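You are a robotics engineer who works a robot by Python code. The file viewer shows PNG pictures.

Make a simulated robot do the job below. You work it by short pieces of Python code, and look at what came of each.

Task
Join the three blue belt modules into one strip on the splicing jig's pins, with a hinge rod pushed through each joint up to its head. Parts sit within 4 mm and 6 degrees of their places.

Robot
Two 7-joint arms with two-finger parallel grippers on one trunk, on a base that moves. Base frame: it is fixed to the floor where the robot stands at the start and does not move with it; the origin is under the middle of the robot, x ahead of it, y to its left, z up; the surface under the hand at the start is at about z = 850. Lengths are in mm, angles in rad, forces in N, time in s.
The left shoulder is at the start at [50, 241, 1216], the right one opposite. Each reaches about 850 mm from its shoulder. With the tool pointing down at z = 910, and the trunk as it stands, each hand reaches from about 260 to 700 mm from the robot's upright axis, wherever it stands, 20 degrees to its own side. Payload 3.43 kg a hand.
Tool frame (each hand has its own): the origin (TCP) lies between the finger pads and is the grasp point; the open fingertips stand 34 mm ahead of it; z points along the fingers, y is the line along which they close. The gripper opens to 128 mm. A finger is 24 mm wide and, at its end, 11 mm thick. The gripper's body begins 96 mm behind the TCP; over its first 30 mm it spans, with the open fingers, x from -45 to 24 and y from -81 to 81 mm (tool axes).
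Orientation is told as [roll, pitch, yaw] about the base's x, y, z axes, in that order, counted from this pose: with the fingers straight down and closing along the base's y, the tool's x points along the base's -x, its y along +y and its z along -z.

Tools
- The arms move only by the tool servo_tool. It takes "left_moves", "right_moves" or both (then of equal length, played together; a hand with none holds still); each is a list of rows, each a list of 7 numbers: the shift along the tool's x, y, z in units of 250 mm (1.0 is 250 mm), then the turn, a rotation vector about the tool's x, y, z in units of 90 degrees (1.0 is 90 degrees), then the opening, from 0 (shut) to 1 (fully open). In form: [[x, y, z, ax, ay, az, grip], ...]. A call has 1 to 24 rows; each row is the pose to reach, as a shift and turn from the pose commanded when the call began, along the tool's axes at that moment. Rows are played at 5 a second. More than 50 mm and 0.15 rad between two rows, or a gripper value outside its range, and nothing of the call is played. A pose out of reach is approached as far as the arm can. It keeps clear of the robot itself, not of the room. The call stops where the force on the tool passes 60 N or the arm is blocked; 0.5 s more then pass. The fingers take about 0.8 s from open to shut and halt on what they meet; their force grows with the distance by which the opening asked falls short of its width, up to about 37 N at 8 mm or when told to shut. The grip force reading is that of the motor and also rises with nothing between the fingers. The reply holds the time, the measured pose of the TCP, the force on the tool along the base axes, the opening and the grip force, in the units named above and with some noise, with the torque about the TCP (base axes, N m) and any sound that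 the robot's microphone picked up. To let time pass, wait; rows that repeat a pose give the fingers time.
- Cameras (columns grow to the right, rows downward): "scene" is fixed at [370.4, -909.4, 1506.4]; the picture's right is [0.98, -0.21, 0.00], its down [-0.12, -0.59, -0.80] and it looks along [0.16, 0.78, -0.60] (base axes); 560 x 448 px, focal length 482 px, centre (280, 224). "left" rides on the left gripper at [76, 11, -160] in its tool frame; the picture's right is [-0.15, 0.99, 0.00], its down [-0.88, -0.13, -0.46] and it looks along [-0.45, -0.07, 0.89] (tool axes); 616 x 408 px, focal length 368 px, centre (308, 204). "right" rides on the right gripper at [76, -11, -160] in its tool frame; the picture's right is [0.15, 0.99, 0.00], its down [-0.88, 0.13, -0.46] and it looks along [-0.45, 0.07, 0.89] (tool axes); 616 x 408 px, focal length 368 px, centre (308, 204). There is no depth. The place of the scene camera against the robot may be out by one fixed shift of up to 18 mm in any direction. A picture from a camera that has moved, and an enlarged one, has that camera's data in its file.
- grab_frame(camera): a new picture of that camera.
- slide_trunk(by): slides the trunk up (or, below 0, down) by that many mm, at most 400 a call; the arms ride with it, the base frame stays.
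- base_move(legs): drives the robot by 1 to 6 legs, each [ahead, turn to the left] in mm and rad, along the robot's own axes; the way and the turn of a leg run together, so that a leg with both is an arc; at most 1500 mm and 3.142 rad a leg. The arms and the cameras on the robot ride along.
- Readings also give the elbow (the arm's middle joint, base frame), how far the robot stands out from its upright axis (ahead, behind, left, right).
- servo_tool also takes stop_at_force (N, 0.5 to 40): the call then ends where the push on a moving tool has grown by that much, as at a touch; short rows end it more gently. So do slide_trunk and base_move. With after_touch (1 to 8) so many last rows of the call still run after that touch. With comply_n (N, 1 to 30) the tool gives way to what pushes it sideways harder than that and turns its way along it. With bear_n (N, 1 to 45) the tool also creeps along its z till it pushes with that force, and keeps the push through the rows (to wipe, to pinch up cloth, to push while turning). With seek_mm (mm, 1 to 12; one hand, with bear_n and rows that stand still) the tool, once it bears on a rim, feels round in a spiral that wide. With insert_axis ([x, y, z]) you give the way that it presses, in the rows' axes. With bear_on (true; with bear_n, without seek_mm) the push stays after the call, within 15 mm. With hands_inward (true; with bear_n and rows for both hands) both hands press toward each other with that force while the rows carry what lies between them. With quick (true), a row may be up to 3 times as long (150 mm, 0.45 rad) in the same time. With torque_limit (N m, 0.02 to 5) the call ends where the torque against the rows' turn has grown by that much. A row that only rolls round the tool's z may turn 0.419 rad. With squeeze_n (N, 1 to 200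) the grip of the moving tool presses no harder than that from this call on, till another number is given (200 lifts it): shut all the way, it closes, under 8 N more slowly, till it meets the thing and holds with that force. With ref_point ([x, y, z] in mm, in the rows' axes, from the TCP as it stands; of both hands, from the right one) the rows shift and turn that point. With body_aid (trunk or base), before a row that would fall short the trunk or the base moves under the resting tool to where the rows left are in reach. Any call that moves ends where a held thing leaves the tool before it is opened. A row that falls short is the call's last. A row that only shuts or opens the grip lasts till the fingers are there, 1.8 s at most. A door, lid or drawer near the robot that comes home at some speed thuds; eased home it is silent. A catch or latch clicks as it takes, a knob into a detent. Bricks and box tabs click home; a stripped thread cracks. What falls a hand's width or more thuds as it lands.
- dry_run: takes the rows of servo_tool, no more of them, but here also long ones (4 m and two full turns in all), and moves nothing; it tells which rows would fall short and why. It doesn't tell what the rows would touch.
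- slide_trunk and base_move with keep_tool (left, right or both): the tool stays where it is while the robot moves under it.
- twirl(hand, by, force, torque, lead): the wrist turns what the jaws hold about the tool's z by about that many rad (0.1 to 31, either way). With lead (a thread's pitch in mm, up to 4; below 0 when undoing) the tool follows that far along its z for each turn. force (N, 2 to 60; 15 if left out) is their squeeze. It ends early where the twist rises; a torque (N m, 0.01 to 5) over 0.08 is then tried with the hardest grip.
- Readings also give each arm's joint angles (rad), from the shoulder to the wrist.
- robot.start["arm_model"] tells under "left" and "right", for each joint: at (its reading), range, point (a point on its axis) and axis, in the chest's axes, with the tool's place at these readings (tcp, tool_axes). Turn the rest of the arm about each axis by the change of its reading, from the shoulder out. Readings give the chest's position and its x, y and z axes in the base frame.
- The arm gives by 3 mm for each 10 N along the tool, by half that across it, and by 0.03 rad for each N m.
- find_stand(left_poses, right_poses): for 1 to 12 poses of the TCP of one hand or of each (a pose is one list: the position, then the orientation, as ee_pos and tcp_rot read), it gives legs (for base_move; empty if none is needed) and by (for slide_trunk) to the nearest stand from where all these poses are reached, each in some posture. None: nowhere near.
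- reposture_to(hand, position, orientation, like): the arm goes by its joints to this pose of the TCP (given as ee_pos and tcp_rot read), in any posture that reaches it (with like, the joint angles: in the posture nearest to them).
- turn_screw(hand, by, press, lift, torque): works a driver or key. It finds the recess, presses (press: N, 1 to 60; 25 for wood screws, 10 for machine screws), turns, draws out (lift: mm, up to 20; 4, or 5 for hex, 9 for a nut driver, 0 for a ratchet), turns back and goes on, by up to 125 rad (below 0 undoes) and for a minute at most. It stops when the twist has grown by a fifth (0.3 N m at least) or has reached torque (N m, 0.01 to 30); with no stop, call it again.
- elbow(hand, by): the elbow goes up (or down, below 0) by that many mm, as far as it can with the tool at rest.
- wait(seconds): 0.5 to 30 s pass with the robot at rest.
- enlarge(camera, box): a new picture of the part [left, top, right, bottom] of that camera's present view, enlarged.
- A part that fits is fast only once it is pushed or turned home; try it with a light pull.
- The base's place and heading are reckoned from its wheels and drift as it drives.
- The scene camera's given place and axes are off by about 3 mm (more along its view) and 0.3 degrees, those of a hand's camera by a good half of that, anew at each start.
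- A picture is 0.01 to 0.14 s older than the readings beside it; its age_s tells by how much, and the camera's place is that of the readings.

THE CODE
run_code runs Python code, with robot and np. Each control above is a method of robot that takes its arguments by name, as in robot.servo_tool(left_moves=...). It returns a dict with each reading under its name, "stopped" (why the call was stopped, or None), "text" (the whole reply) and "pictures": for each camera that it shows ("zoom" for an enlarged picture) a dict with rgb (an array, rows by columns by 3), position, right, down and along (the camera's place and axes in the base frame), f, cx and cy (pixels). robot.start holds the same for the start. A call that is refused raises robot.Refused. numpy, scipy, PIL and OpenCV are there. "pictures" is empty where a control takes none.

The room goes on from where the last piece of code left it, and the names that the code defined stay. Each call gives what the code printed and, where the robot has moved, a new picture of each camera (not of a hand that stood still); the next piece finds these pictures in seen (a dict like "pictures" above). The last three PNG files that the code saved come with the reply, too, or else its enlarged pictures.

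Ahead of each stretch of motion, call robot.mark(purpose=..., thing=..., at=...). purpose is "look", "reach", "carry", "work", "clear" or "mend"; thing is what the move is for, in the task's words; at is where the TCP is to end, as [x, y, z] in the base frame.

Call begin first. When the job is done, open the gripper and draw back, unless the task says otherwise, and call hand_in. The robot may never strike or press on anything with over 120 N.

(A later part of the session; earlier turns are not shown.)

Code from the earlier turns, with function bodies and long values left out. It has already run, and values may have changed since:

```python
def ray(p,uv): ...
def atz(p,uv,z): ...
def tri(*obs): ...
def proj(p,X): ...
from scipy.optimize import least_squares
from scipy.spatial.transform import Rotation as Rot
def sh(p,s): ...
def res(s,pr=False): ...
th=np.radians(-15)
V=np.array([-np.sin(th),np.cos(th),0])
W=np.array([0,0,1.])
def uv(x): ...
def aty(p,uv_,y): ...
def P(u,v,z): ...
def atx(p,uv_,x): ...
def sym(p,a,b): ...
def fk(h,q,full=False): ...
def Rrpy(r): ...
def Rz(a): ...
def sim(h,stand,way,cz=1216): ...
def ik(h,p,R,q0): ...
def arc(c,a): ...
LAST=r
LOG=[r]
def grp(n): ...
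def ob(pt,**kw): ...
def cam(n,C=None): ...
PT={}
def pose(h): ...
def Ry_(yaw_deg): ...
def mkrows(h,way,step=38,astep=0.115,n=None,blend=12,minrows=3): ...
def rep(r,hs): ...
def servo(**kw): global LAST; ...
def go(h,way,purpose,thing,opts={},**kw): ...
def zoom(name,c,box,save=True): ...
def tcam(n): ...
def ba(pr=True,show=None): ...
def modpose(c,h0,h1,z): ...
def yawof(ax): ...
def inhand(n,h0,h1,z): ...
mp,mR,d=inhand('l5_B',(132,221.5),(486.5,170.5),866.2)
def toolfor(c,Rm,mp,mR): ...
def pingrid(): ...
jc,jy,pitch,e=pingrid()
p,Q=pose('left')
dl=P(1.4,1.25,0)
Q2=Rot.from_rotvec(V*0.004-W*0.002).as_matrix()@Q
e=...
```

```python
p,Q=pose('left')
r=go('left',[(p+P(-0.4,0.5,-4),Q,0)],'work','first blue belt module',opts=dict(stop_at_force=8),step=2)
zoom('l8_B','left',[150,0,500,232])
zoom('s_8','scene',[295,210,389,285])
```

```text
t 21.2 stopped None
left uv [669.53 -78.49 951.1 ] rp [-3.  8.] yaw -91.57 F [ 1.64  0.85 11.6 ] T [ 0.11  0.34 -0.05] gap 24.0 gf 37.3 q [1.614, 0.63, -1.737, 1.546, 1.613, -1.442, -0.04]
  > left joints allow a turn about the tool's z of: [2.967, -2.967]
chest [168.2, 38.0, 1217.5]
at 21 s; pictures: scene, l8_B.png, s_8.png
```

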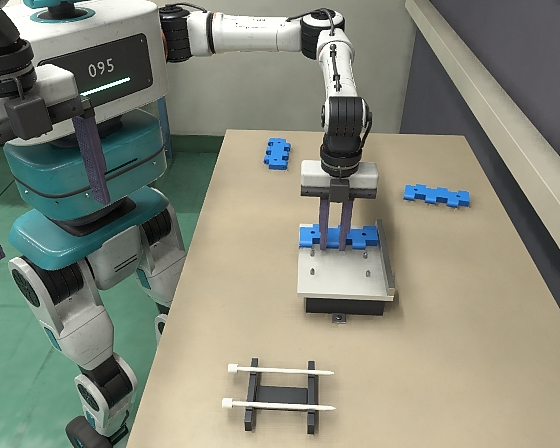

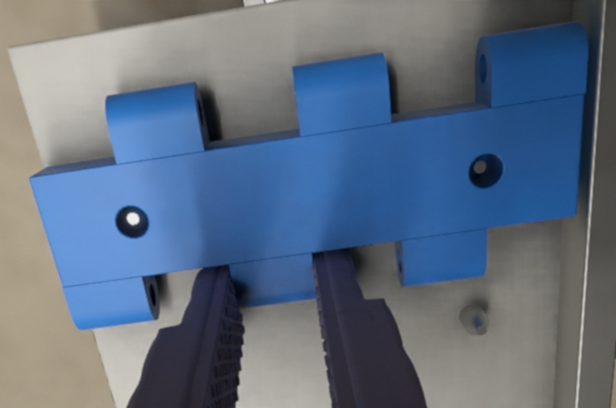

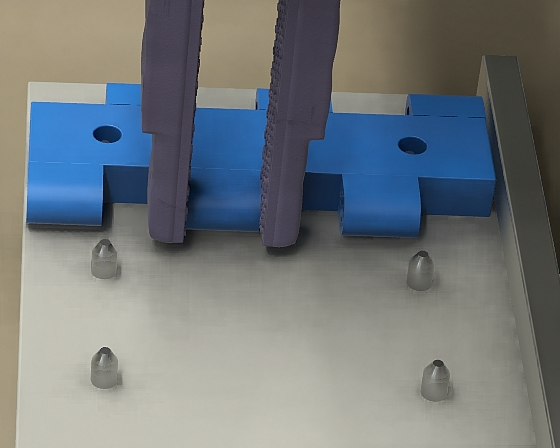

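```python
SEAT1=pose('left');MP1=(mp.copy(),mR.copy())
cA=(PT['A0']+PT['A1'])/2;ax=PT['A1']-PT['A0'];ax[2]=0;ax/=np.linalg.norm(ax);ay=np.cross(W,ax)
g=cA-12.6*ax-30.7*ay;y=yawof(ax)-90;g[2]=925;print(uv(g),y)
G=42/128
p,Q=pose('left')
way=[(p+[0,0,45],Q,G),(P(670,150,1000),Ry_(-50),G),(g+P(15,-30,35),Ry_(y-3),G),(g,Ry_(y),G)]
t=robot.dry_run(left_moves=mkrows('left',way))['text'];print(t)
if t.startswith('every'):
    robot.mark(purpose='clear',thing='first blue belt module',at=[float(x) for x in p])
    servo(left_moves=[[0,0,-4/250,0,0,0,0],[0,0,-4/250,0,0,0,G]])
    if LAST['left_finger_gap']>36:
        r=go('left',way,'reach','second blue belt module')
        zoom('l9_A','left',[160,0,500,225])
        zoom('s_9','scene',[295,210,389,285])
```

```text
[579.8  380.76 925.  ] -3.981288877028433
every row is in reach
t 22.1 stopped None
left uv [668.71 -77.36 946.1 ] rp [-3.  8.] yaw -91.57 F [ 0.07  0.12 -0.9 ] T [0.01 0.03 0.  ] gap 42.0 gf 0.2 q [1.611, 0.632, -1.738, 1.553, 1.609, -1.438, -0.035]
  > left joints allow a turn about the tool's z of: [2.967, -2.967]
chest [168.7, 37.7, 1217.3]
t 26.4 stopped None
left uv [581.35 381.57 926.  ] rp [ 1. -2.] yaw -3.91 F [-0.54  0.48 -0.6 ] T [ 0.03  0.01 -0.01] gap 42.0 gf 0.0 q [1.731, 2.304, -1.85, 2.304, 1.384, -1.524, 0.597]
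  > left joints allow a turn about the tool's z of: [3.491, -2.443]
chest [167.8, 37.9, 1214.6]
at 26 s; pictures: scene, left, l9_A.png, s_9.png
```

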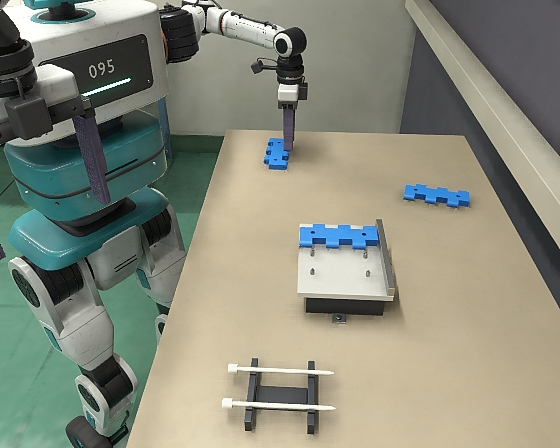

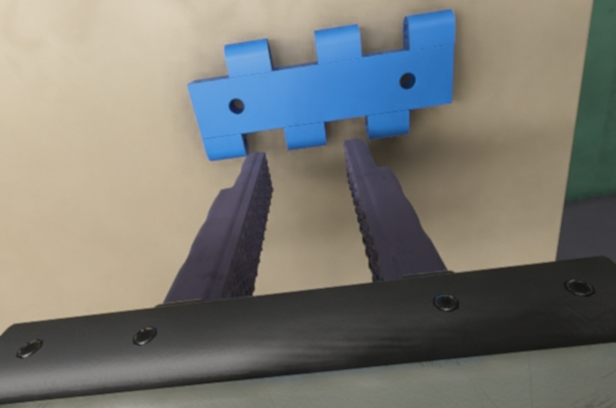

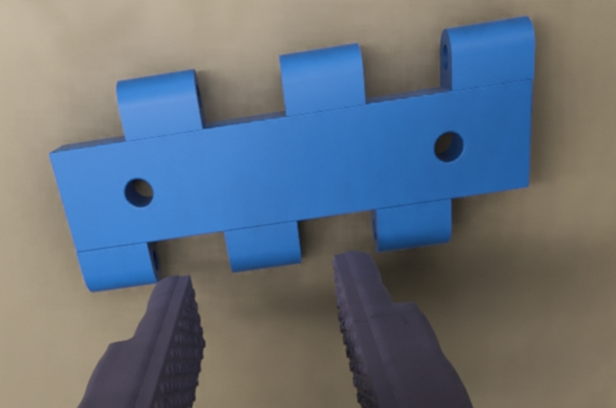

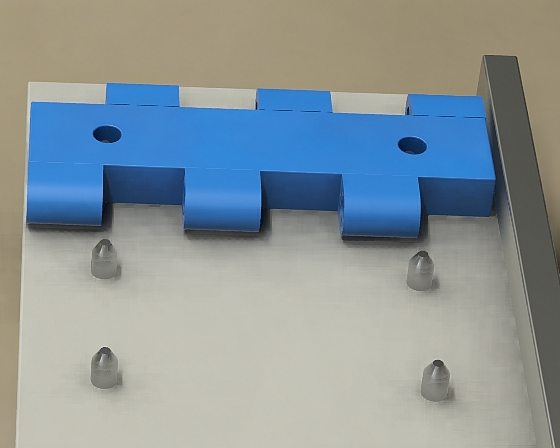

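```python
cA,ax,ay,d=modpose(cam('l9_A'),(138.5,192.5),(448.7,146.3),866.2)
g=cA-12.6*ax-30.7*ay;y=yawof(ax)-90;print(uv(g),y,d)
g[2]=889
r=go('left',[(g,Ry_(y),G)],'reach','second blue belt module',opts=dict(stop_at_force=6),step=10)
if r['stopped'] is None and abs(r['left_wrist_force'][2])<4:
    r=servo(left_moves=[[0,0,0,0,0,0,0]])
zoom('l10_A','left',[150,0,500,232])
```

```text
[579.57 380.79 866.2 ] -4.069302988878661 99.9059394900262
t 28.3 stopped None
left uv [577.93 380.44 888.4 ] rp [ 0. -1.] yaw -3.96 F [-0.26 -0.17 -0.2 ] T [-0.02  0.    0.01] gap 42.0 gf 0.1 q [1.731, 2.293, -1.993, 2.279, 1.29, -1.415, 0.609]
  > left joints allow a turn about the tool's z of: [3.665, -2.618]
chest [167.8, 37.9, 1214.5]
t 29.0 stopped None
left uv [577.93 380.44 888.4 ] rp [ 2. -1.] yaw -3.96 F [-0.78  0.21 -0.2 ] T [ 0.06 -0.03 -0.01] gap 23.7 gf 36.9 q [1.731, 2.293, -1.993, 2.279, 1.29, -1.414, 0.611]
  > left_mean force: [-0.29, -0.27, 0.16]
  > right_mean force: [-0.01, 0.14, -0.05]
  > left joints allow a turn about the tool's z of: [3.665, -2.618]
chest [167.7, 37.9, 1214.5]
at 29 s; pictures: scene, left, l10_A.png
```

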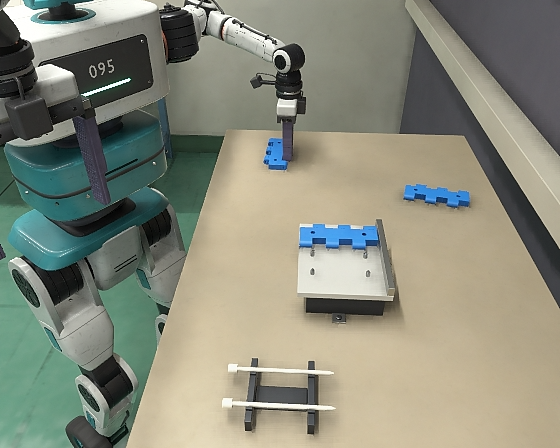

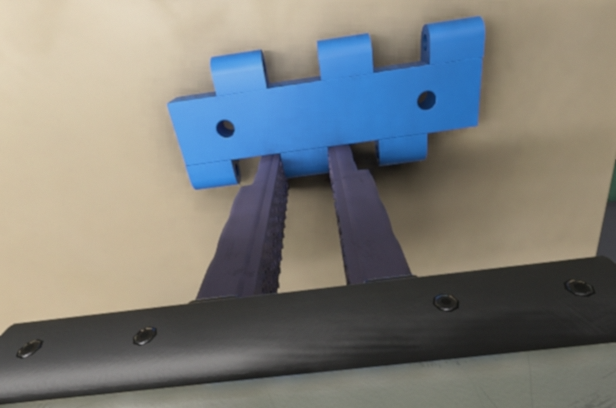

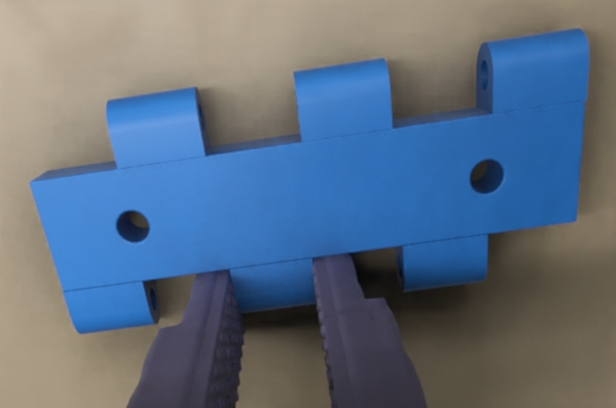

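```python
mp,mR,d=inhand('l10_A',(133,226.7),(486.7,176.2),866.2);print(mp,mR,d)
RJ=Rz(np.radians(jy)+th);JU=RJ[:,0];JV=RJ[:,1]
c1=jc+P(0.4,-0.8,0);c1[2]=927.2+16+8
pt,Qt=toolfor(c1,RJ,mp,mR);print(uv(pt))
p,Q=pose('left')
way=[(p+[0,0,35],Q,0),(P(630,270,985),Ry_(-28),0),(pt+30*V+[0,0,20],Qt,0),(pt,Qt,0)]
t=robot.dry_run(left_moves=mkrows('left',way))['text'];print(t)
if t.startswith('every'):
    r=go('left',way,'carry','second blue belt module')
    zoom('l11_A','left',[150,0,500,232])
    zoom('s_11','scene',[295,210,389,285])
    zoom('l11_k','left',[255,0,435,119])
```

```text
[30.16 12.49 22.19] [[-0.  1. -0.]
 [ 1.  0.  0.]
 [ 0. -0. -1.]] 99.21070426694364
[ 666.98 -128.01  973.4 ]
every row is in reach
t 33.4 stopped None
left uv [ 665.83 -128.45  975.  ] rp [ 6. -3.] yaw -91.34 F [ 0.34 -0.12 -1.  ] T [-0.05 -0.03  0.01] gap 23.7 gf 36.7 q [1.674, 0.475, -1.745, 1.391, 1.679, -1.459, -0.042]
  > left joints allow a turn about the tool's z of: [2.967, -2.967]
chest [167.8, 37.9, 1214.5]
at 33 s; pictures: scene, left, l11_A.png, s_11.png, l11_k.png
```

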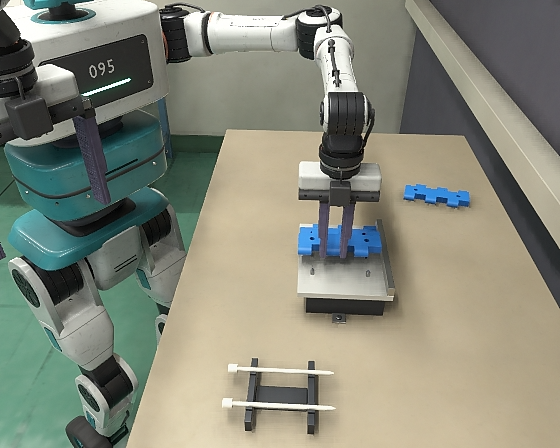

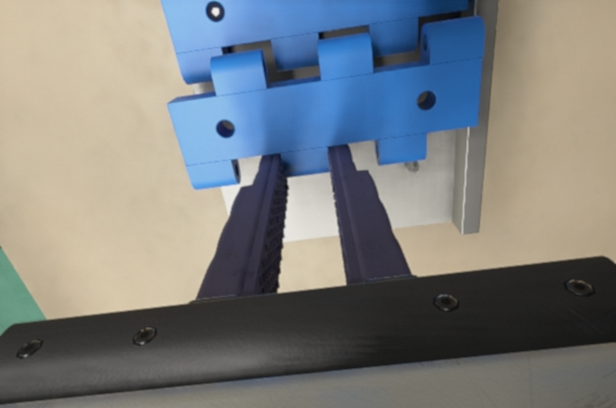

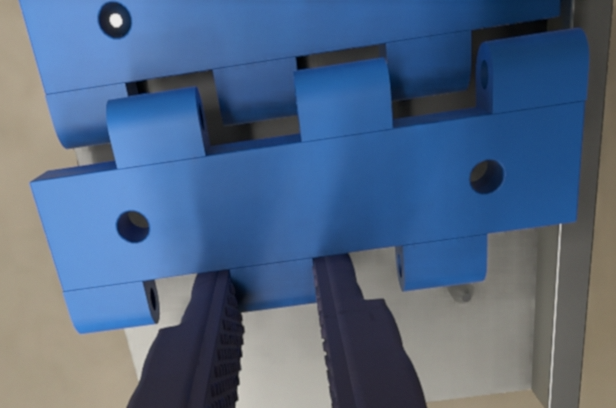

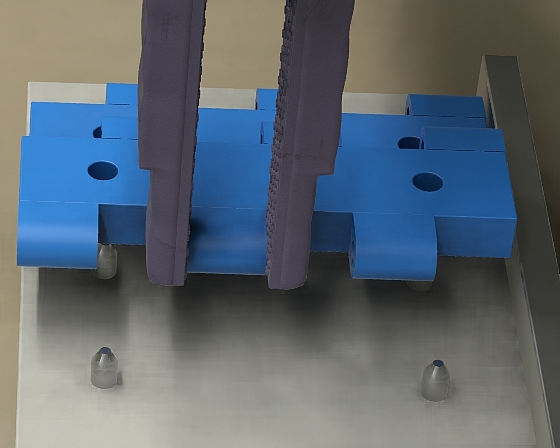

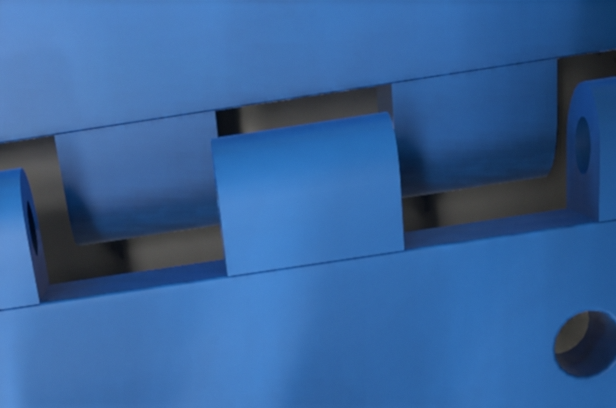

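```python
def jj(x): d=x-jc; return np.array([d@JU,d@JV,x[2]])
zz=[]
for a,b in [((133,227),(102.7,170.7)),((486.7,176.5),(427.7,182)),((576.5,220),(516.5,218)),((31,181),(22,137))]:
    x,e=tri((cam('l11_A'),a),(cam('s_11'),b));print(jj(x),e);zz.append(x[2])
x,e=tri((cam('l11_A'),(115,20)),(cam('s_9'),(107,134)));print('first',jj(x),e)
x,e=tri((cam('l11_k'),(557,58)),(cam('s_9'),(419.5,177)));print('first',jj(x),e)
print(jj(atz(cam('l11_A'),(115.5,20.5),922.1)),jj(atz(cam('l11_A'),(465,297),922.1)))
c=cam('l11_k')
print([jj(atz(c,p,927.2))[:2] for p in [(55,135),(216,110.5),(391,83.5),(557,58)]])
print([jj(atz(c,p,np.mean(zz)))[:2] for p in [(39.5,304),(227.5,276),(404,250),(599,221)]])
```

```text
[-51.64  -3.01 953.19] [0.15, 0.15]
[ 47.9   -3.17 953.54] [0.15, 0.15]
[ 73.13 -19.09 953.61] [0.22, 0.22]
[-76.66  13.47 952.3 ] [0.29, 0.29]
first [-48.86  49.37 926.93] [0.13, 0.13]
first [ 51.34  32.47 927.01] [0.12, 0.12]
[-49.64  49.36 922.1 ] [ 49.89 -52.14 922.1 ]
[array([-23.64,  32.81]), array([ 0.72, 32.68]), array([26.8 , 32.58]), array([51.16, 32.48])]
[array([-27.45,  13.15]), array([-1.1 , 13.11]), array([23.22, 13.03]), array([49.65, 12.98])]
at 33 s; pictures: none, as the robot has not moved
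```

```python
def place(thing,cur,dl,ztop):
    # cur: module top centre now; dl: needed shift in the plane
    p,Q=pose('left');b=Q.T@(cur-[0,0,16]-p);tgt=cur+dl
    def err():
        p,Q=pose('left');e=tgt-(p+Q@b);e[2]=0;return e,(p+Q@b)[2]
    e,zb=err()
    go('left',[(p+e*0.9+[0,0,930.5-zb],Q,0)],'carry',thing,step=4,minrows=2)
    e,zb=err();print('err',e@JU,e@JV,zb);p,Q=pose('left')
    if np.linalg.norm(e)>1.5: return
    r=go('left',[(p+e*0.8+[0,0,-2],Q,0),(p+e*0.8+[0,0,911.2-zb-2.5],Q,0)],'carry',thing,opts=dict(stop_at_force=6),step=3.5,blend=0)
    e,zb=err();print('err',e@JU,e@JV,zb)
cur=jc-1.87*JU-3.1*JV;cur[2]=953.2
place('second blue belt module',cur,2.7*JU+1.6*JV,927.2)
zoom('l12_A','left',[150,0,500,232])
zoom('s_12','scene',[295,210,389,285])
```

```text
t 34.3 stopped None
left uv [ 668.55 -125.85  969.4 ] rp [ 4. -3.] yaw -91.34 F [-0.49  0.28 -1.9 ] T [-0.03  0.03  0.03] gap 23.7 gf 37.5 q [1.66, 0.482, -1.751, 1.391, 1.669, -1.447, -0.049]
  > left joints allow a turn about the tool's z of: [2.793, -2.967]
chest [167.8, 37.9, 1214.5]
err 0.1212789776407684 -1.0615947896063953 931.5774699172415
t 36.7 stopped stopped in row 9 (left hand): the force on the tool changed by as much as was asked; the commanded pose now lies on the row's line, as far along as the tool got
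left uv [ 668.78 -127.86  949.9 ] rp [ 3. -1.] yaw -91.28 F [ 0.62 -0.77  0.4 ] T [-0.    0.05 -0.02] gap 23.7 gf 36.6 q [1.625, 0.475, -1.754, 1.381, 1.646, -1.421, -0.049]
  > left joints allow a turn about the tool's z of: [2.793, -2.967]
  > stopped in row 9 (left hand): the force on the tool changed by as much as was asked; the commanded pose now lies on the row's line, as far along as the tool got
chest [167.7, 37.9, 1214.4]
err -0.09178190430478823 0.8547845566073939 912.1229906611668
at 37 s; pictures: scene, left, l12_A.png, s_12.png
```

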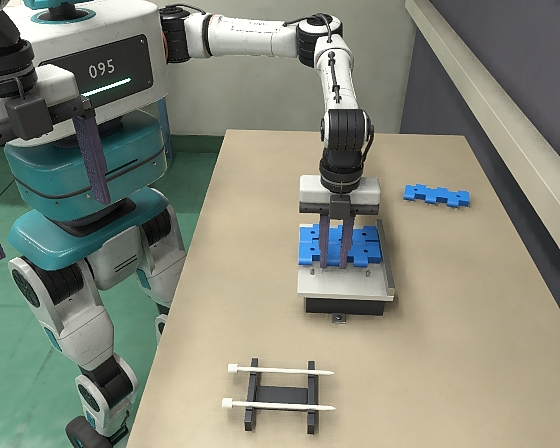

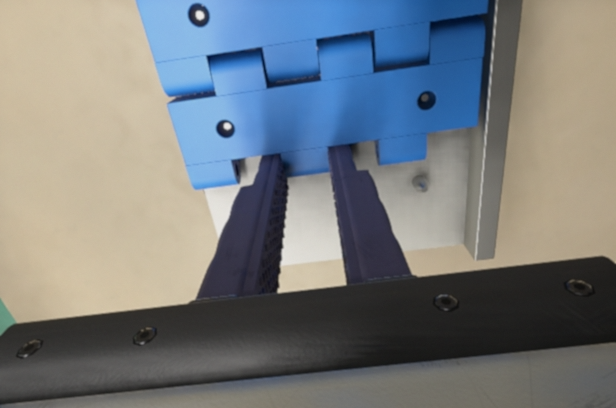

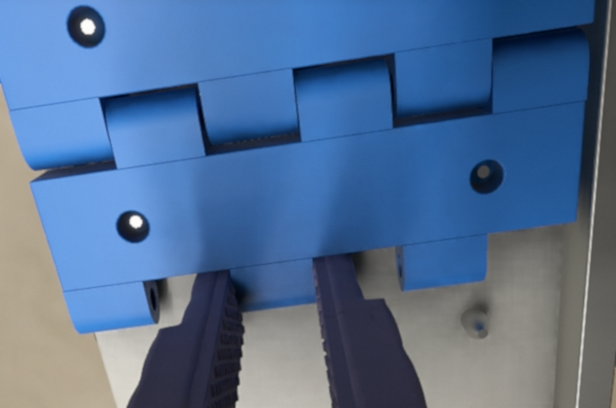

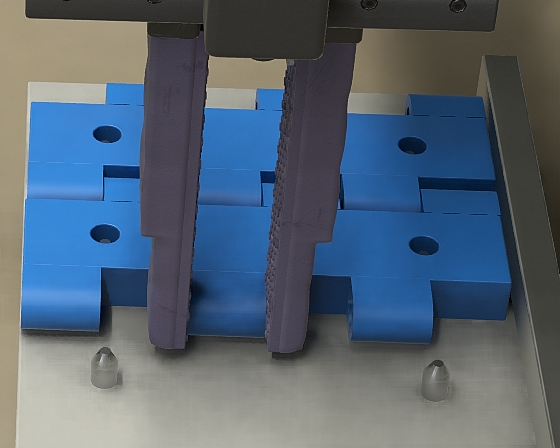

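```python
zs=[]
for a,b in [((133,227),(105,233.7)),((486.7,176.3),(424,245.5)),((86,27),(107,134))]:
    x,e=tri((cam('l12_A'),a),(cam('s_12'),b));print(jj(x),e);zs.append(x[2])
cC,ax,ay,d=modpose(cam('s_mod3'),(137.5,178.5),(417.5,222),866.2)
g=cC-12.6*ax-30.7*ay;y=yawof(ax)-90;g[2]=925;print(uv(g),y,d)
p,Q=pose('left')
way=[(p+[0,0,45],Q,G),(g+P(-25,-30,45),Ry_(y+1),G),(g,Ry_(y),G)]
t=robot.dry_run(left_moves=mkrows('left',way+[(g-[0,0,37],Ry_(y),G)]))['text'];print(t)
if t.startswith('every') and max(zs)<928.5:
    robot.mark(purpose='clear',thing='second blue belt module',at=[float(x) for x in p])
    servo(left_moves=[[0,0,0,0,0,0,G]])
    if LAST['left_finger_gap']>36:
        r=go('left',way,'reach','third blue belt module')
        zoom('l13_C','left',[160,0,500,225])
        zoom('s_13','scene',[295,210,389,285])
```

```text
[-49.8   -2.04 927.24] [0.07, 0.07]
[ 49.24  -2.22 927.22] [0.44, 0.44]
[-48.92  48.38 927.69] [0.1, 0.1]
[922.31 170.57 925.  ] -105.07396937527103 99.84435242137386
every row is in reach
t 37.2 stopped None
left uv [ 668.76 -127.77  949.8 ] rp [ 3. -1.] yaw -91.28 F [-0.42  0.41 -0.1 ] T [-0.01 -0.03 -0.02] gap 41.9 gf 0.0 q [1.625, 0.475, -1.756, 1.381, 1.646, -1.422, -0.049]
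  > left_mean force: [-0.37, -0.02, -0.21]
  > right_mean force: [-0.06, -0.15, -0.07]
  > left joints allow a turn about the tool's z of: [2.793, -2.967]
chest [167.8, 37.9, 1214.5]
t 40.8 stopped None
left uv [919.74 169.63 923.  ] rp [-4. -5.] yaw -105.21 F [-0.34  0.12  0.2 ] T [-0.01  0.01  0.01] gap 41.9 gf 0.1 q [1.51, 0.831, -1.724, 0.63, 1.714, -1.426, -1.396]
  > left joints allow a turn about the tool's z of: [1.571, -4.363]
chest [168.1, 37.0, 1216.5]
at 41 s; pictures: scene, left, l13_C.png, s_13.png
```

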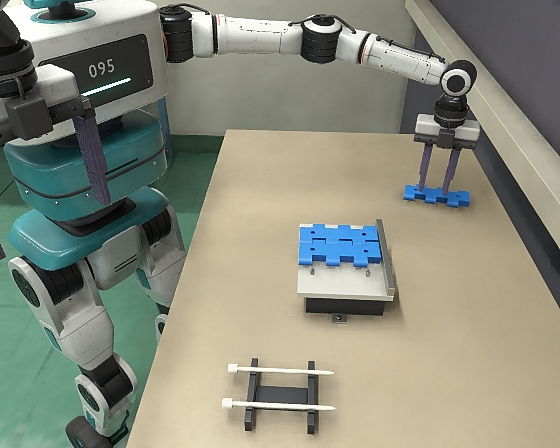

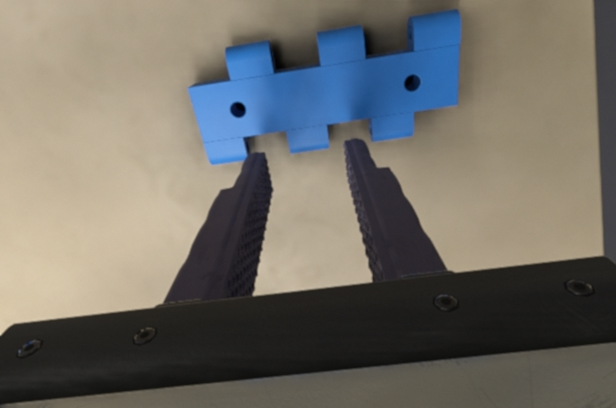

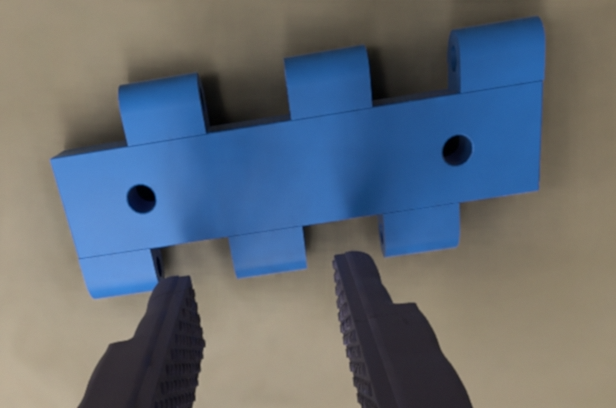

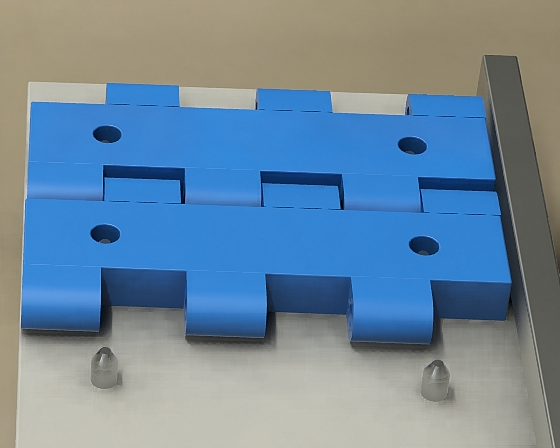

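```python
cC,ax,ay,d=modpose(cam('l13_C'),(141.3,199),(457.5,150.3),866.2)
g=cC-12.6*ax-30.7*ay;y=yawof(ax)-90;print(uv(g),y,d)
g[2]=889
r=go('left',[(g,Ry_(y),G)],'reach','third blue belt module',opts=dict(stop_at_force=6),step=10)
if r['stopped'] is None and abs(r['left_wrist_force'][2])<4:
    r=servo(left_moves=[[0,0,0,0,0,0,0]])
zoom('l14_C','left',[150,0,500,232])
```

```text
[920.64 170.38 866.2 ] -104.92187352569188 99.82402094632145
t 42.6 stopped None
left uv [923.88 171.15 889.2 ] rp [ 3. -1.] yaw -105.21 F [ 0.12 -0.07 -0.1 ] T [0.05 0.01 0.01] gap 41.9 gf 0.2 q [1.435, 0.801, -1.703, 0.572, 1.716, -1.365, -1.424]
  > left joints allow a turn about the tool's z of: [1.571, -4.363]
chest [168.1, 36.9, 1216.5]
t 43.6 stopped None
left uv [924.03 170.98 889.2 ] rp [1. 0.] yaw -104.75 F [ 0.16  0.56 -0.4 ] T [ 0.02  0.01 -0.09] gap 23.7 gf 36.8 q [1.435, 0.799, -1.702, 0.572, 1.714, -1.365, -1.415]
  > left_mean force: [0.12, -0.09, 0.09]
  > right_mean force: [0.17, 0.07, 0.03]
  > left joints allow a turn about the tool's z of: [1.571, -4.363]
chest [168.2, 36.9, 1216.5]
at 44 s; pictures: scene, left, l14_C.png
```

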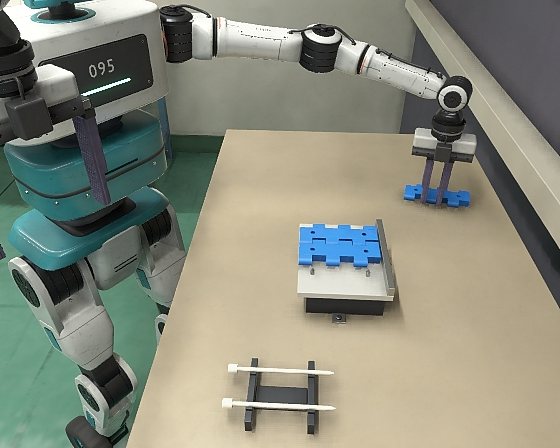

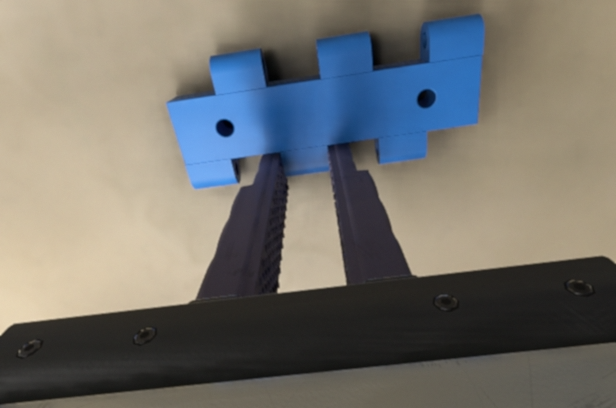

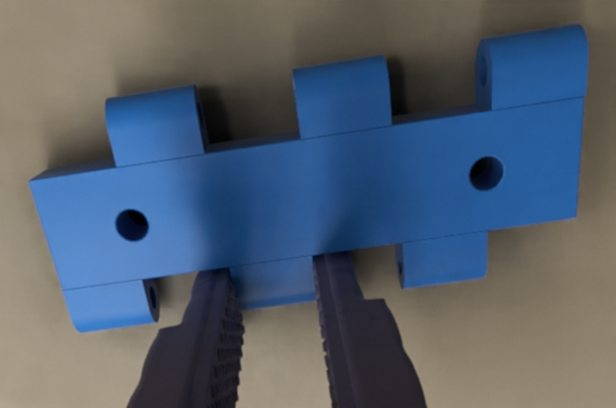

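```python
mp,mR,d=inhand('l14_C',(131.7,225),(486.7,173.3),866.2);print(mp,mR,d)
c0=jc+0.4*JU-(50.6+1.5)*JV;c0[2]=927.2+16+8
pt,Qt=toolfor(c0,RJ,mp,mR);print(uv(pt))
p,Q=pose('left')
way=[(p+[0,0,35],Q,0),(P(865,95,992),Ry_(-101),0),(pt+P(16,22,20),Qt,0),(pt,Qt,0)]
t=robot.dry_run(left_moves=mkrows('left',way))['text'];print(t)
if t.startswith('every'):
    r=go('left',way,'carry','third blue belt module')
    zoom('l15_C','left',[150,0,500,232])
    zoom('s_15','scene',[295,215,389,290])
    zoom('l15_k','left',[255,0,435,119])
```

```text
[29.45 10.24 23.01] [[-0.  1.  0.]
 [ 1.  0.  0.]
 [ 0.  0. -1.]] 99.66646246852316
[ 667.81 -178.62  974.2 ]
every row is in reach
t 47.3 stopped None
left uv [ 665.23 -177.99  974.1 ] rp [2. 0.] yaw -91.80 F [-0.55 -0.25 -2.3 ] T [-0.01 -0.    0.03] gap 23.7 gf 36.9 q [1.641, 0.3, -1.71, 1.154, 1.679, -1.487, -0.11]
  > left joints allow a turn about the tool's z of: [2.793, -3.142]
chest [167.3, 38.1, 1214.7]
at 47 s; pictures: scene, left, l15_C.png, s_15.png, l15_k.png
```

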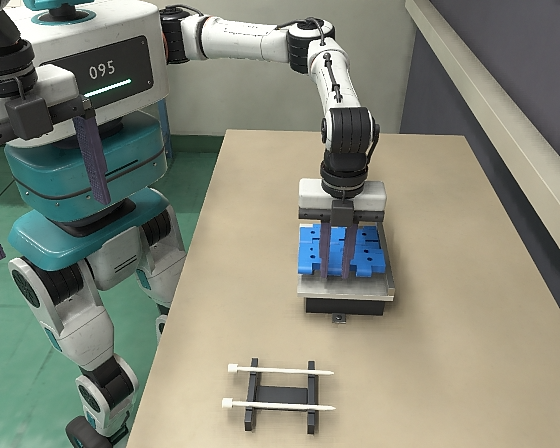

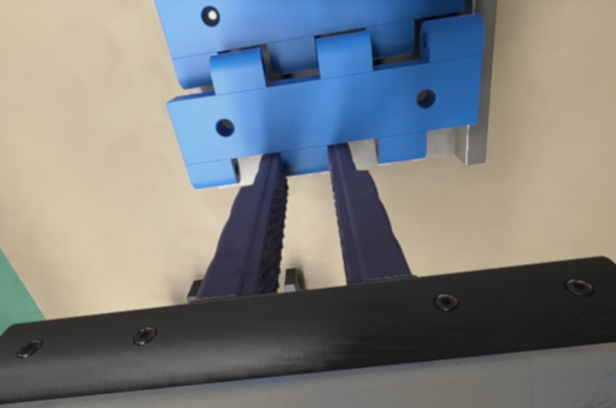

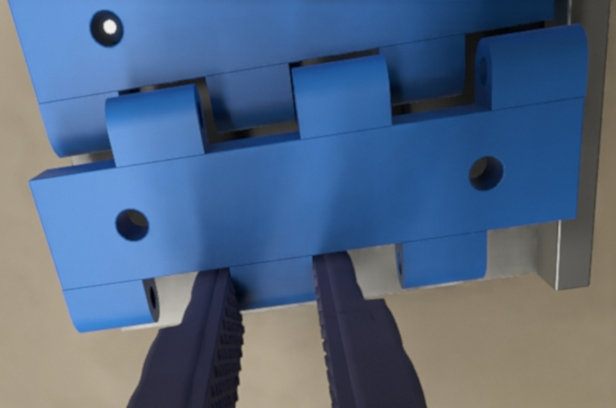

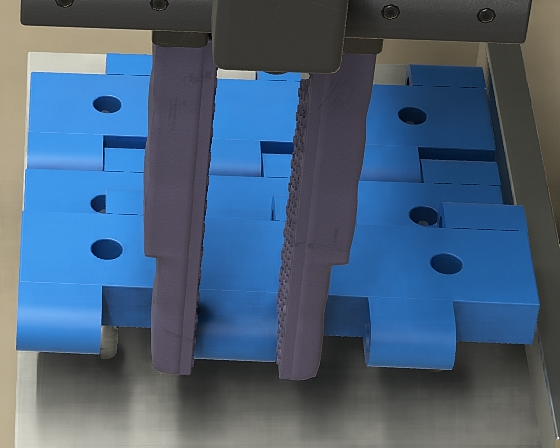

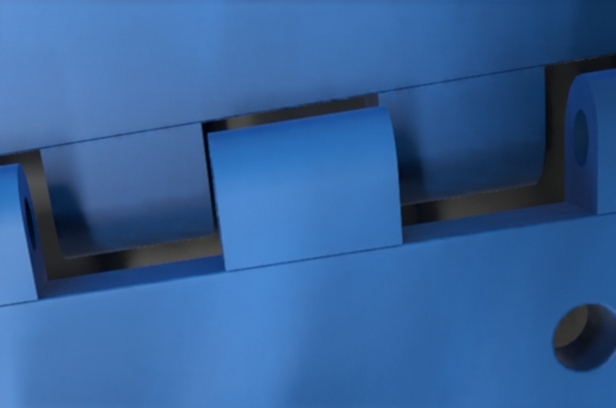

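```python
zz=[]
for a,b in [((131.7,225),(106.5,249.5)),((486.5,173.3),(446.3,264)),((576,217.5),(539,303)),((29,181),(21,211))]:
    x,e=tri((cam('l15_C'),a),(cam('s_15'),b));print(jj(x),e);zz.append(x[2])
x,e=tri((cam('l15_C'),(107,28.3)),(cam('s_13'),(105,233.7)));print('second',jj(x),e)
print(jj(atz(cam('l15_C'),(109.5,27),922.1)))
c=cam('l15_k')
print([jj(atz(c,p,927.2))[:2] for p in [(39,149),(201,123),(378,93.5),(545,66)]])
print([jj(atz(c,p,np.mean(zz)))[:2] for p in [(37.5,299.5),(225.5,271),(402.5,244),(598,215)]])
```

```text
[-51.15 -50.9  950.66] [0.45, 0.45]
[ 48.39 -51.67 950.22] [0.64, 0.64]
[ 73.36 -67.79 950.45] [0.72, 0.72]
[-76.28 -34.69 950.51] [0.02, 0.02]
second [-50.21  -1.13 926.68] [0.4, 0.4]
[-50.87  -0.68 922.1 ]
[array([-25.95, -17.35]), array([ -1.71, -17.5 ]), array([ 24.35, -17.52]), array([ 48.5 , -17.57])]
[array([-27.5 , -34.93]), array([ -1.3 , -35.12]), array([ 22.93, -35.27]), array([ 49.2 , -35.55])]
at 47 s; pictures: none, as the robot has not moved
```

```python
def place(thing,cur,dl,dyaw=0):
    p,Q=pose('left');b=Q.T@(cur-[0,0,16]-p);tgt=cur+dl
    def err():
        p,Q=pose('left');e=tgt-(p+Q@b);e[2]=0;return e,(p+Q@b)[2]
    e,zb=err()
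    go('left',[(p+e*0.9+[0,0,930.5-zb],Rz(dyaw)@Q,0)],'carry',thing,step=4,minrows=2)
    e,zb=err();print('err',e@JU,e@JV,zb);p,Q=pose('left')
    if np.linalg.norm(e)>2: return
    r=go('left',[(p+e*0.7+[0,0,-2],Q,0),(p+e*0.7+[0,0,911.2-zb-2.5],Q,0)],'carry',thing,opts=dict(stop_at_force=6),step=3.5,blend=0)
    e,zb=err();print('err',e@JU,e@JV,zb)
cur=jc-1.38*JU-51.3*JV;cur[2]=950.5
place('third blue belt module',cur,0.45*JU-0.3*JV,0.006)
zoom('l16_C','left',[150,0,500,232])
zoom('s_16','scene',[295,215,389,290])
```

```text
t 48.0 stopped None
left uv [ 667.25 -179.31  967.8 ] rp [ 0. -2.] yaw -91.28 F [ 0.06  0.53 -0.5 ] T [-0.01  0.04  0.01] gap 23.7 gf 37.3 q [1.632, 0.302, -1.712, 1.148, 1.674, -1.48, -0.106]
  > left joints allow a turn about the tool's z of: [2.793, -3.142]
chest [167.3, 38.2, 1214.7]
err -1.248065187051223 0.9537386234100302 928.1188783124552
t 49.9 stopped None
left uv [ 666.53 -177.02  949.  ] rp [ 1. -3.] yaw -91.46 F [-0.4  -1.97  0.2 ] T [-0.1   0.02 -0.01] gap 23.7 gf 36.8 q [1.604, 0.302, -1.738, 1.155, 1.663, -1.436, -0.103]
  > left joints allow a turn about the tool's z of: [2.793, -3.142]
chest [167.9, 38.1, 1217.1]
err -0.6003713965009706 -1.2475014159200835 909.3000437806987
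at 50 s; pictures: scene, left, l16_C.png, s_16.png
```

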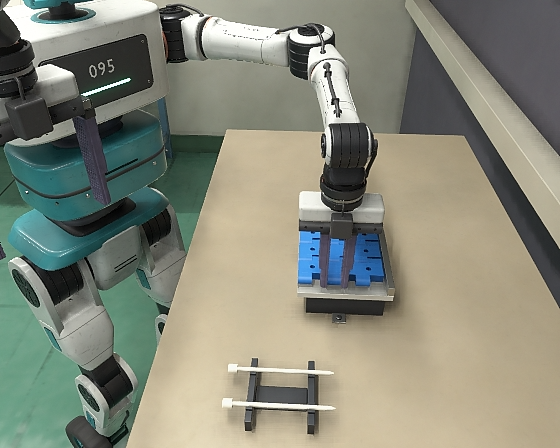

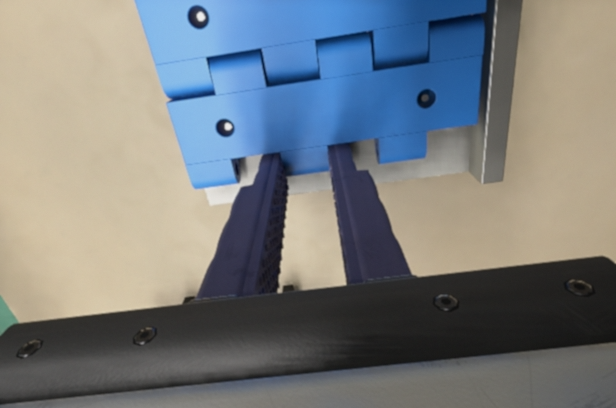

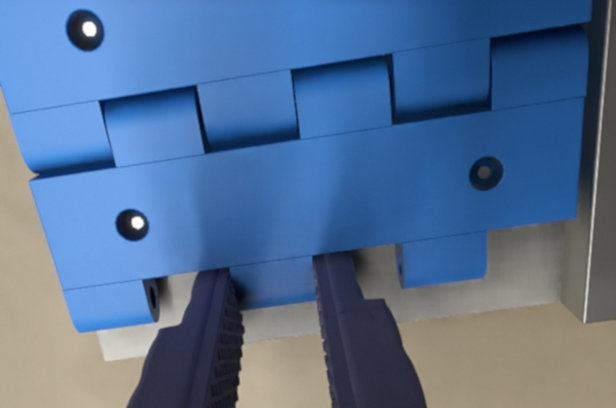

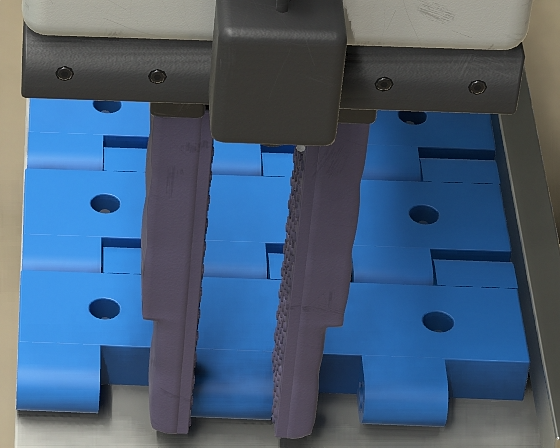

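```python
zs=[]
for a,b in [((131.7,225),(104.5,308.3)),((486.5,173.3),(437.5,322)),((85,30),(105,203.7))]:
    x,e=tri((cam('l16_C'),a),(cam('s_16'),b));print(jj(x),e);zs.append(x[2])
p,Q=pose('left')
Qo=Rot.from_rotvec(-JU*np.radians(20)).as_matrix()@Ry_(jy-90);print(uv(Qo[:,2]))
way=[(p+[0,0,50],Q,G),(P(592,80,1050),Qo,1.0)]
t=robot.dry_run(left_moves=mkrows('left',way))['text'];print(t)
if t.startswith('every') and max(zs)<928.5:
    robot.mark(purpose='clear',thing='third blue belt module',at=[float(x) for x in way[-1][0]])
    servo(left_moves=[[0,0,0,0,0,0,G]])
    if LAST['left_finger_gap']>36:
        r=go('left',way,'clear','third blue belt module')
        zoom('l17_j','left',[260,150,460,282])
        zoom('s_17','scene',[295,215,389,290])
        zoom('s_rods2','scene',[210,345,345,445])
```

```text
[-50.21 -51.33 927.63] [0.04, 0.04]
[ 49.15 -51.55 927.41] [0.05, 0.05]
[-49.72  -1.77 927.06] [0.15, 0.15]
[-0.01 -0.34 -0.94]
every row is in reach
t 50.8 stopped None
left uv [ 666.84 -176.63  949.  ] rp [2. 5.] yaw -91.34 F [-0.98 -0.57 -0.5 ] T [0.03 0.04 0.01] gap 41.6 gf 0.0 q [1.604, 0.295, -1.738, 1.143, 1.665, -1.443, -0.106]
  > left_mean force: [0.09, -0.88, -0.73]
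  > right_mean force: [-0.13, -0.06, -0.1]
  > left joints allow a turn about the tool's z of: [2.793, -3.142]
chest [167.8, 38.2, 1217.1]
t 53.5 stopped None
left uv [ 591.41   80.92 1050.8 ] rp [   3. -353.] yaw -91.68 F [-0.26 -0.59 -1.8 ] T [ 0.03 -0.01  0.01] gap 126.6 gf 0.1 q [1.766, 1.475, -1.552, 2.346, 1.758, -1.358, -0.07]
  > left joints allow a turn about the tool's z of: [2.793, -2.967]
chest [167.8, 38.3, 1217.5]
at 53 s; pictures: scene, left, l17_j.png, s_17.png, s_rods2.png
```

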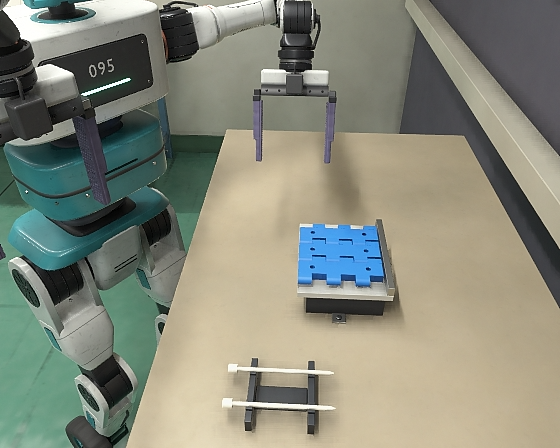

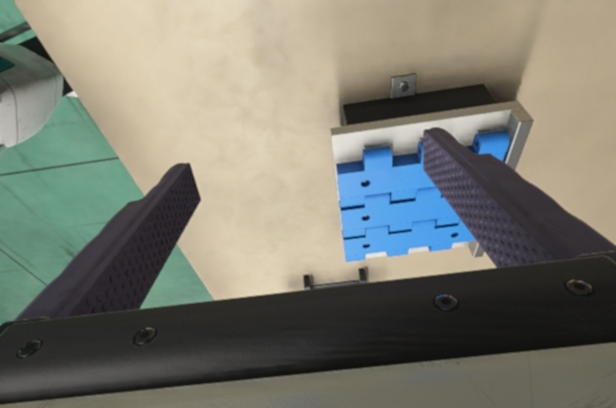

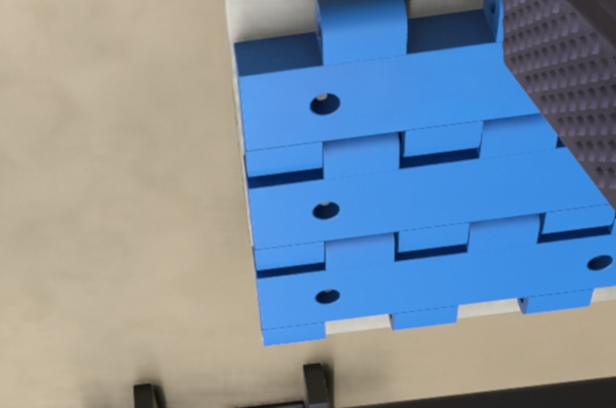

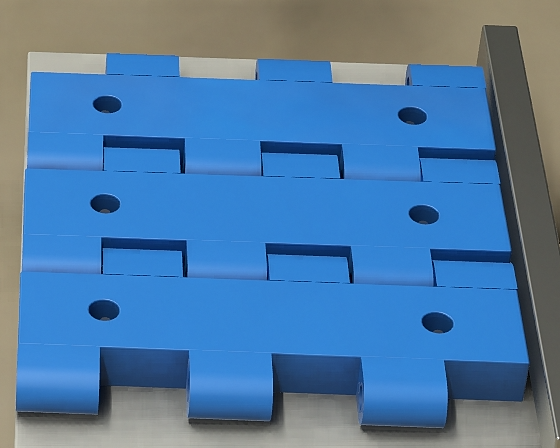

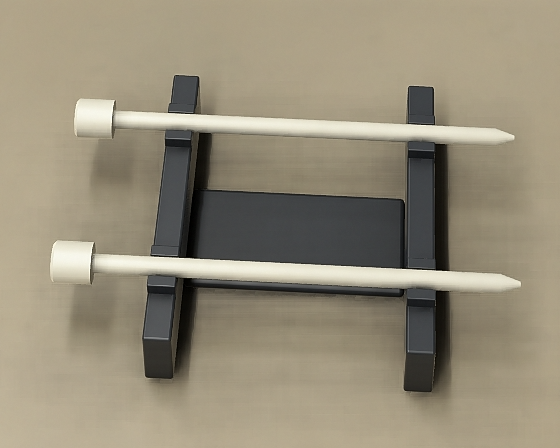

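```python
CH=np.array(LAST['chest position']);CA=np.array(LAST['chest axes']).T
qn=np.array(LAST['right_joint angles']);print(qn,CH+CA@fk('right',qn)[0],LAST['right_ee_pos'])
for w in [(495,-333,950),(495,-393,905),(430,-67,946),(592,-71,946),(592,-122,946)]:
    print(w,robot.dry_run(right_moves=mkrows('right',[(P(*w),Ry_(jy),.3)]))['text'])
def simq(h,q,way):
    out=[]
    for w in way:
        for i in range(3): q,e=ik(h,CA.T@(P(*w)-CH),CA.T@Ry_(jy),q)
        print(w,q,'err %.1f'%e,'elbow',uv(CH+CA@fk(h,q,True)[2][3]));out.append(q)
    return out
qs=simq('right',np.array([1.8,.6,-1.75,1.3,1.7,-1.44,0]),[(495,-333,990),(495,-333,905),(495,-393,905),(430,-67,946),(592,-71,946),(430,-118,946),(592,-122,946)])
for t in np.linspace(0,1,11):
    q=qn+(qs[0]-qn)*t;x,Q,pts=fk('right',q,True);print(round(t,1),uv(CH+CA@x),uv(CA@Q[:,2]),uv(CH+CA@pts[3]))
```

```text
[-0.52  2.29  0.96  1.93  2.25 -1.6   0.89] [ 203.81 -401.05 1186.94] [203.5, -401.6, 1187.7]
(495, -333, 950) right hand would fall short: row 8, 9, 10, 11 (row 8: joint 1, 2 at its end (1 is at the shoulder); short by 36.0 mm and 0.07 rad; another posture of the arm reaches the last pose; with body_aid the robot looks for a place from which the rows are in reach)
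(495, -393, 905) right hand would fall short: row 8, 9, 10, 11, 12 (row 8: joint 1, 2 at its end (1 is at the shoulder); short by 13.0 mm and 0.017 rad; another posture of the arm reaches the last pose; with body_aid the robot looks for a place from which the rows are in reach)
(430, -67, 946) right hand would fall short: row 7, 8, 9, 10, 11, 12, 13 (row 7: joint 1, 2 at its end (1 is at the shoulder); short by 33.0 mm and 0.052 rad; another posture of the arm reaches the last pose; with body_aid the robot looks for a place from which the rows are in reach)
(592, -71, 946) right hand would fall short: row 6, 7, 8, 9, 10, 11, 12, 13, 14, 15, 16 (row 6: joint 1, 2 at its end (1 is at the shoulder); short by 14.0 mm and 0.017 rad; another posture of the arm reaches the last pose; with body_aid the robot looks for a place from which the rows are in reach)
(592, -122, 946) right hand would fall short: row 6, 7, 8, 9, 10, 11, 12, 13, 14, 15 (row 6: joint 1, 2 at its end (1 is at the shoulder); short by 16.0 mm and 0.017 rad; another posture of the arm reaches the last pose; with body_aid the robot looks for a place from which the rows are in reach)
(495, -333, 990) [ 1.73  0.44 -1.79  1.43  1.74 -1.45  0.34] err 0.0 elbow [ 205.18 -405.58 1259.8 ]
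(495, -333, 905) [ 1.59  0.42 -1.84  1.39  1.63 -1.31  0.34] err 0.0 elbow [ 212.81 -404.27 1216.45]
(495, -393, 905) [ 1.57  0.46 -1.82  1.24  1.65 -1.33  0.15] err 0.0 elbow [ 203.08 -410.11 1210.89]
(430, -67, 946) [ 1.66  0.06 -1.76  1.88  1.6  -1.37  1.18] err 0.0 elbow [ 293.66 -328.53 1240.68]
(592, -71, 946) [ 1.55 -0.28 -1.68  1.02  1.61 -1.48  0.68] err 0.0 elbow [ 342.25 -236.21 1209.69]
(430, -118, 946) [ 1.6   0.21 -1.71  1.91  1.55 -1.43  1.07] err 0.0 elbow [ 262.95 -364.58 1223.53]
(592, -122, 946) [ 1.55 -0.17 -1.67  1.06  1.6  -1.48  0.6 ] err 0.0 elbow [ 330.35 -267.6  1209.59]
0.0 [ 300.66 -334.64 1186.94] [ 0.  0. -1.] [   5.6  -389.49 1400.66]
0.1 [ 263.29 -407.68 1192.59] [ 0.12  0.03 -0.99] [ -60.13 -387.48 1375.15]
0.2 [ 227.03 -458.64 1174.44] [ 0.24  0.08 -0.97] [-107.12 -387.42 1330.03]
0.3 [ 210.77 -485.88 1134.91] [ 0.35  0.17 -0.92] [-129.07 -392.04 1273.67]
0.4 [ 225.03 -489.76 1085.72] [ 0.42  0.27 -0.86] [-123.33 -402.11 1216.65]
0.5 [ 267.89 -471.78 1040.88] [ 0.44  0.39 -0.81] [ -91.46 -416.2  1169.73]
0.6 [ 327.01 -435.73 1009.27] [ 0.4   0.48 -0.78] [ -38.9  -430.9  1141.75]
0.7 [ 386.58 -389.79  991.43] [ 0.3   0.51 -0.8 ] [  26.08 -441.57 1137.97]
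0.8 [ 435.12 -347.31  982.57] [ 0.18  0.46 -0.87] [  94.04 -443.36 1159.24]
0.9 [ 469.84 -324.26  980.01] [ 0.07  0.29 -0.96] [ 156.07 -432.2  1202.12]
1.0 [ 495.03 -333.05  989.95] [ 0. -0. -1.] [ 205.18 -405.58 1259.8 ]
at 53 s; pictures: scene
```

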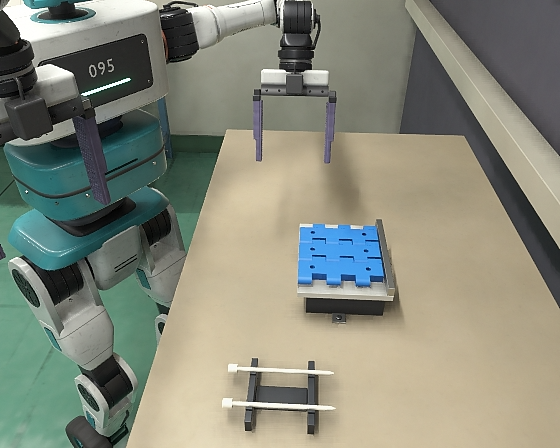

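```python
tgt=P(496,-332.5,975)
robot.mark(purpose='reach',thing='first hinge rod',at=[float(x) for x in tgt])
r=robot.reposture_to(hand='right',position=[float(x) for x in tgt],orientation=[0,0,float(np.radians(jy)+th)],like=[float(x) for x in qs[0]])
LAST=r;LOG.append(r);rep(r,['right','left'])
zoom('r18_rods','right',[190,70,440,236])
zoom('s_18','scene',[200,300,345,416])
```

```text
t 58.9 stopped None
right uv [ 496.86 -333.57  974.5 ] rp [1. 0.] yaw -1.50 F [-0.14  1.31  0.1 ] T [-0.01 -0.01  0.01] gap 127.9 gf 0.0 q [1.676, 0.442, -1.745, 1.419, 1.688, -1.456, 0.34]
left uv [ 591.58   80.66 1050.8 ] rp [   1. -351.] yaw -91.57 F [-0.98 -0.57  0.2 ] T [-0.02  0.01  0.01] gap 126.6 gf 0.0 q [1.747, 1.473, -1.527, 2.342, 1.761, -1.365, -0.068]
chest [167.4, 39.4, 1216.0]
at 59 s; pictures: scene, right, r18_rods.png, s_18.png
```

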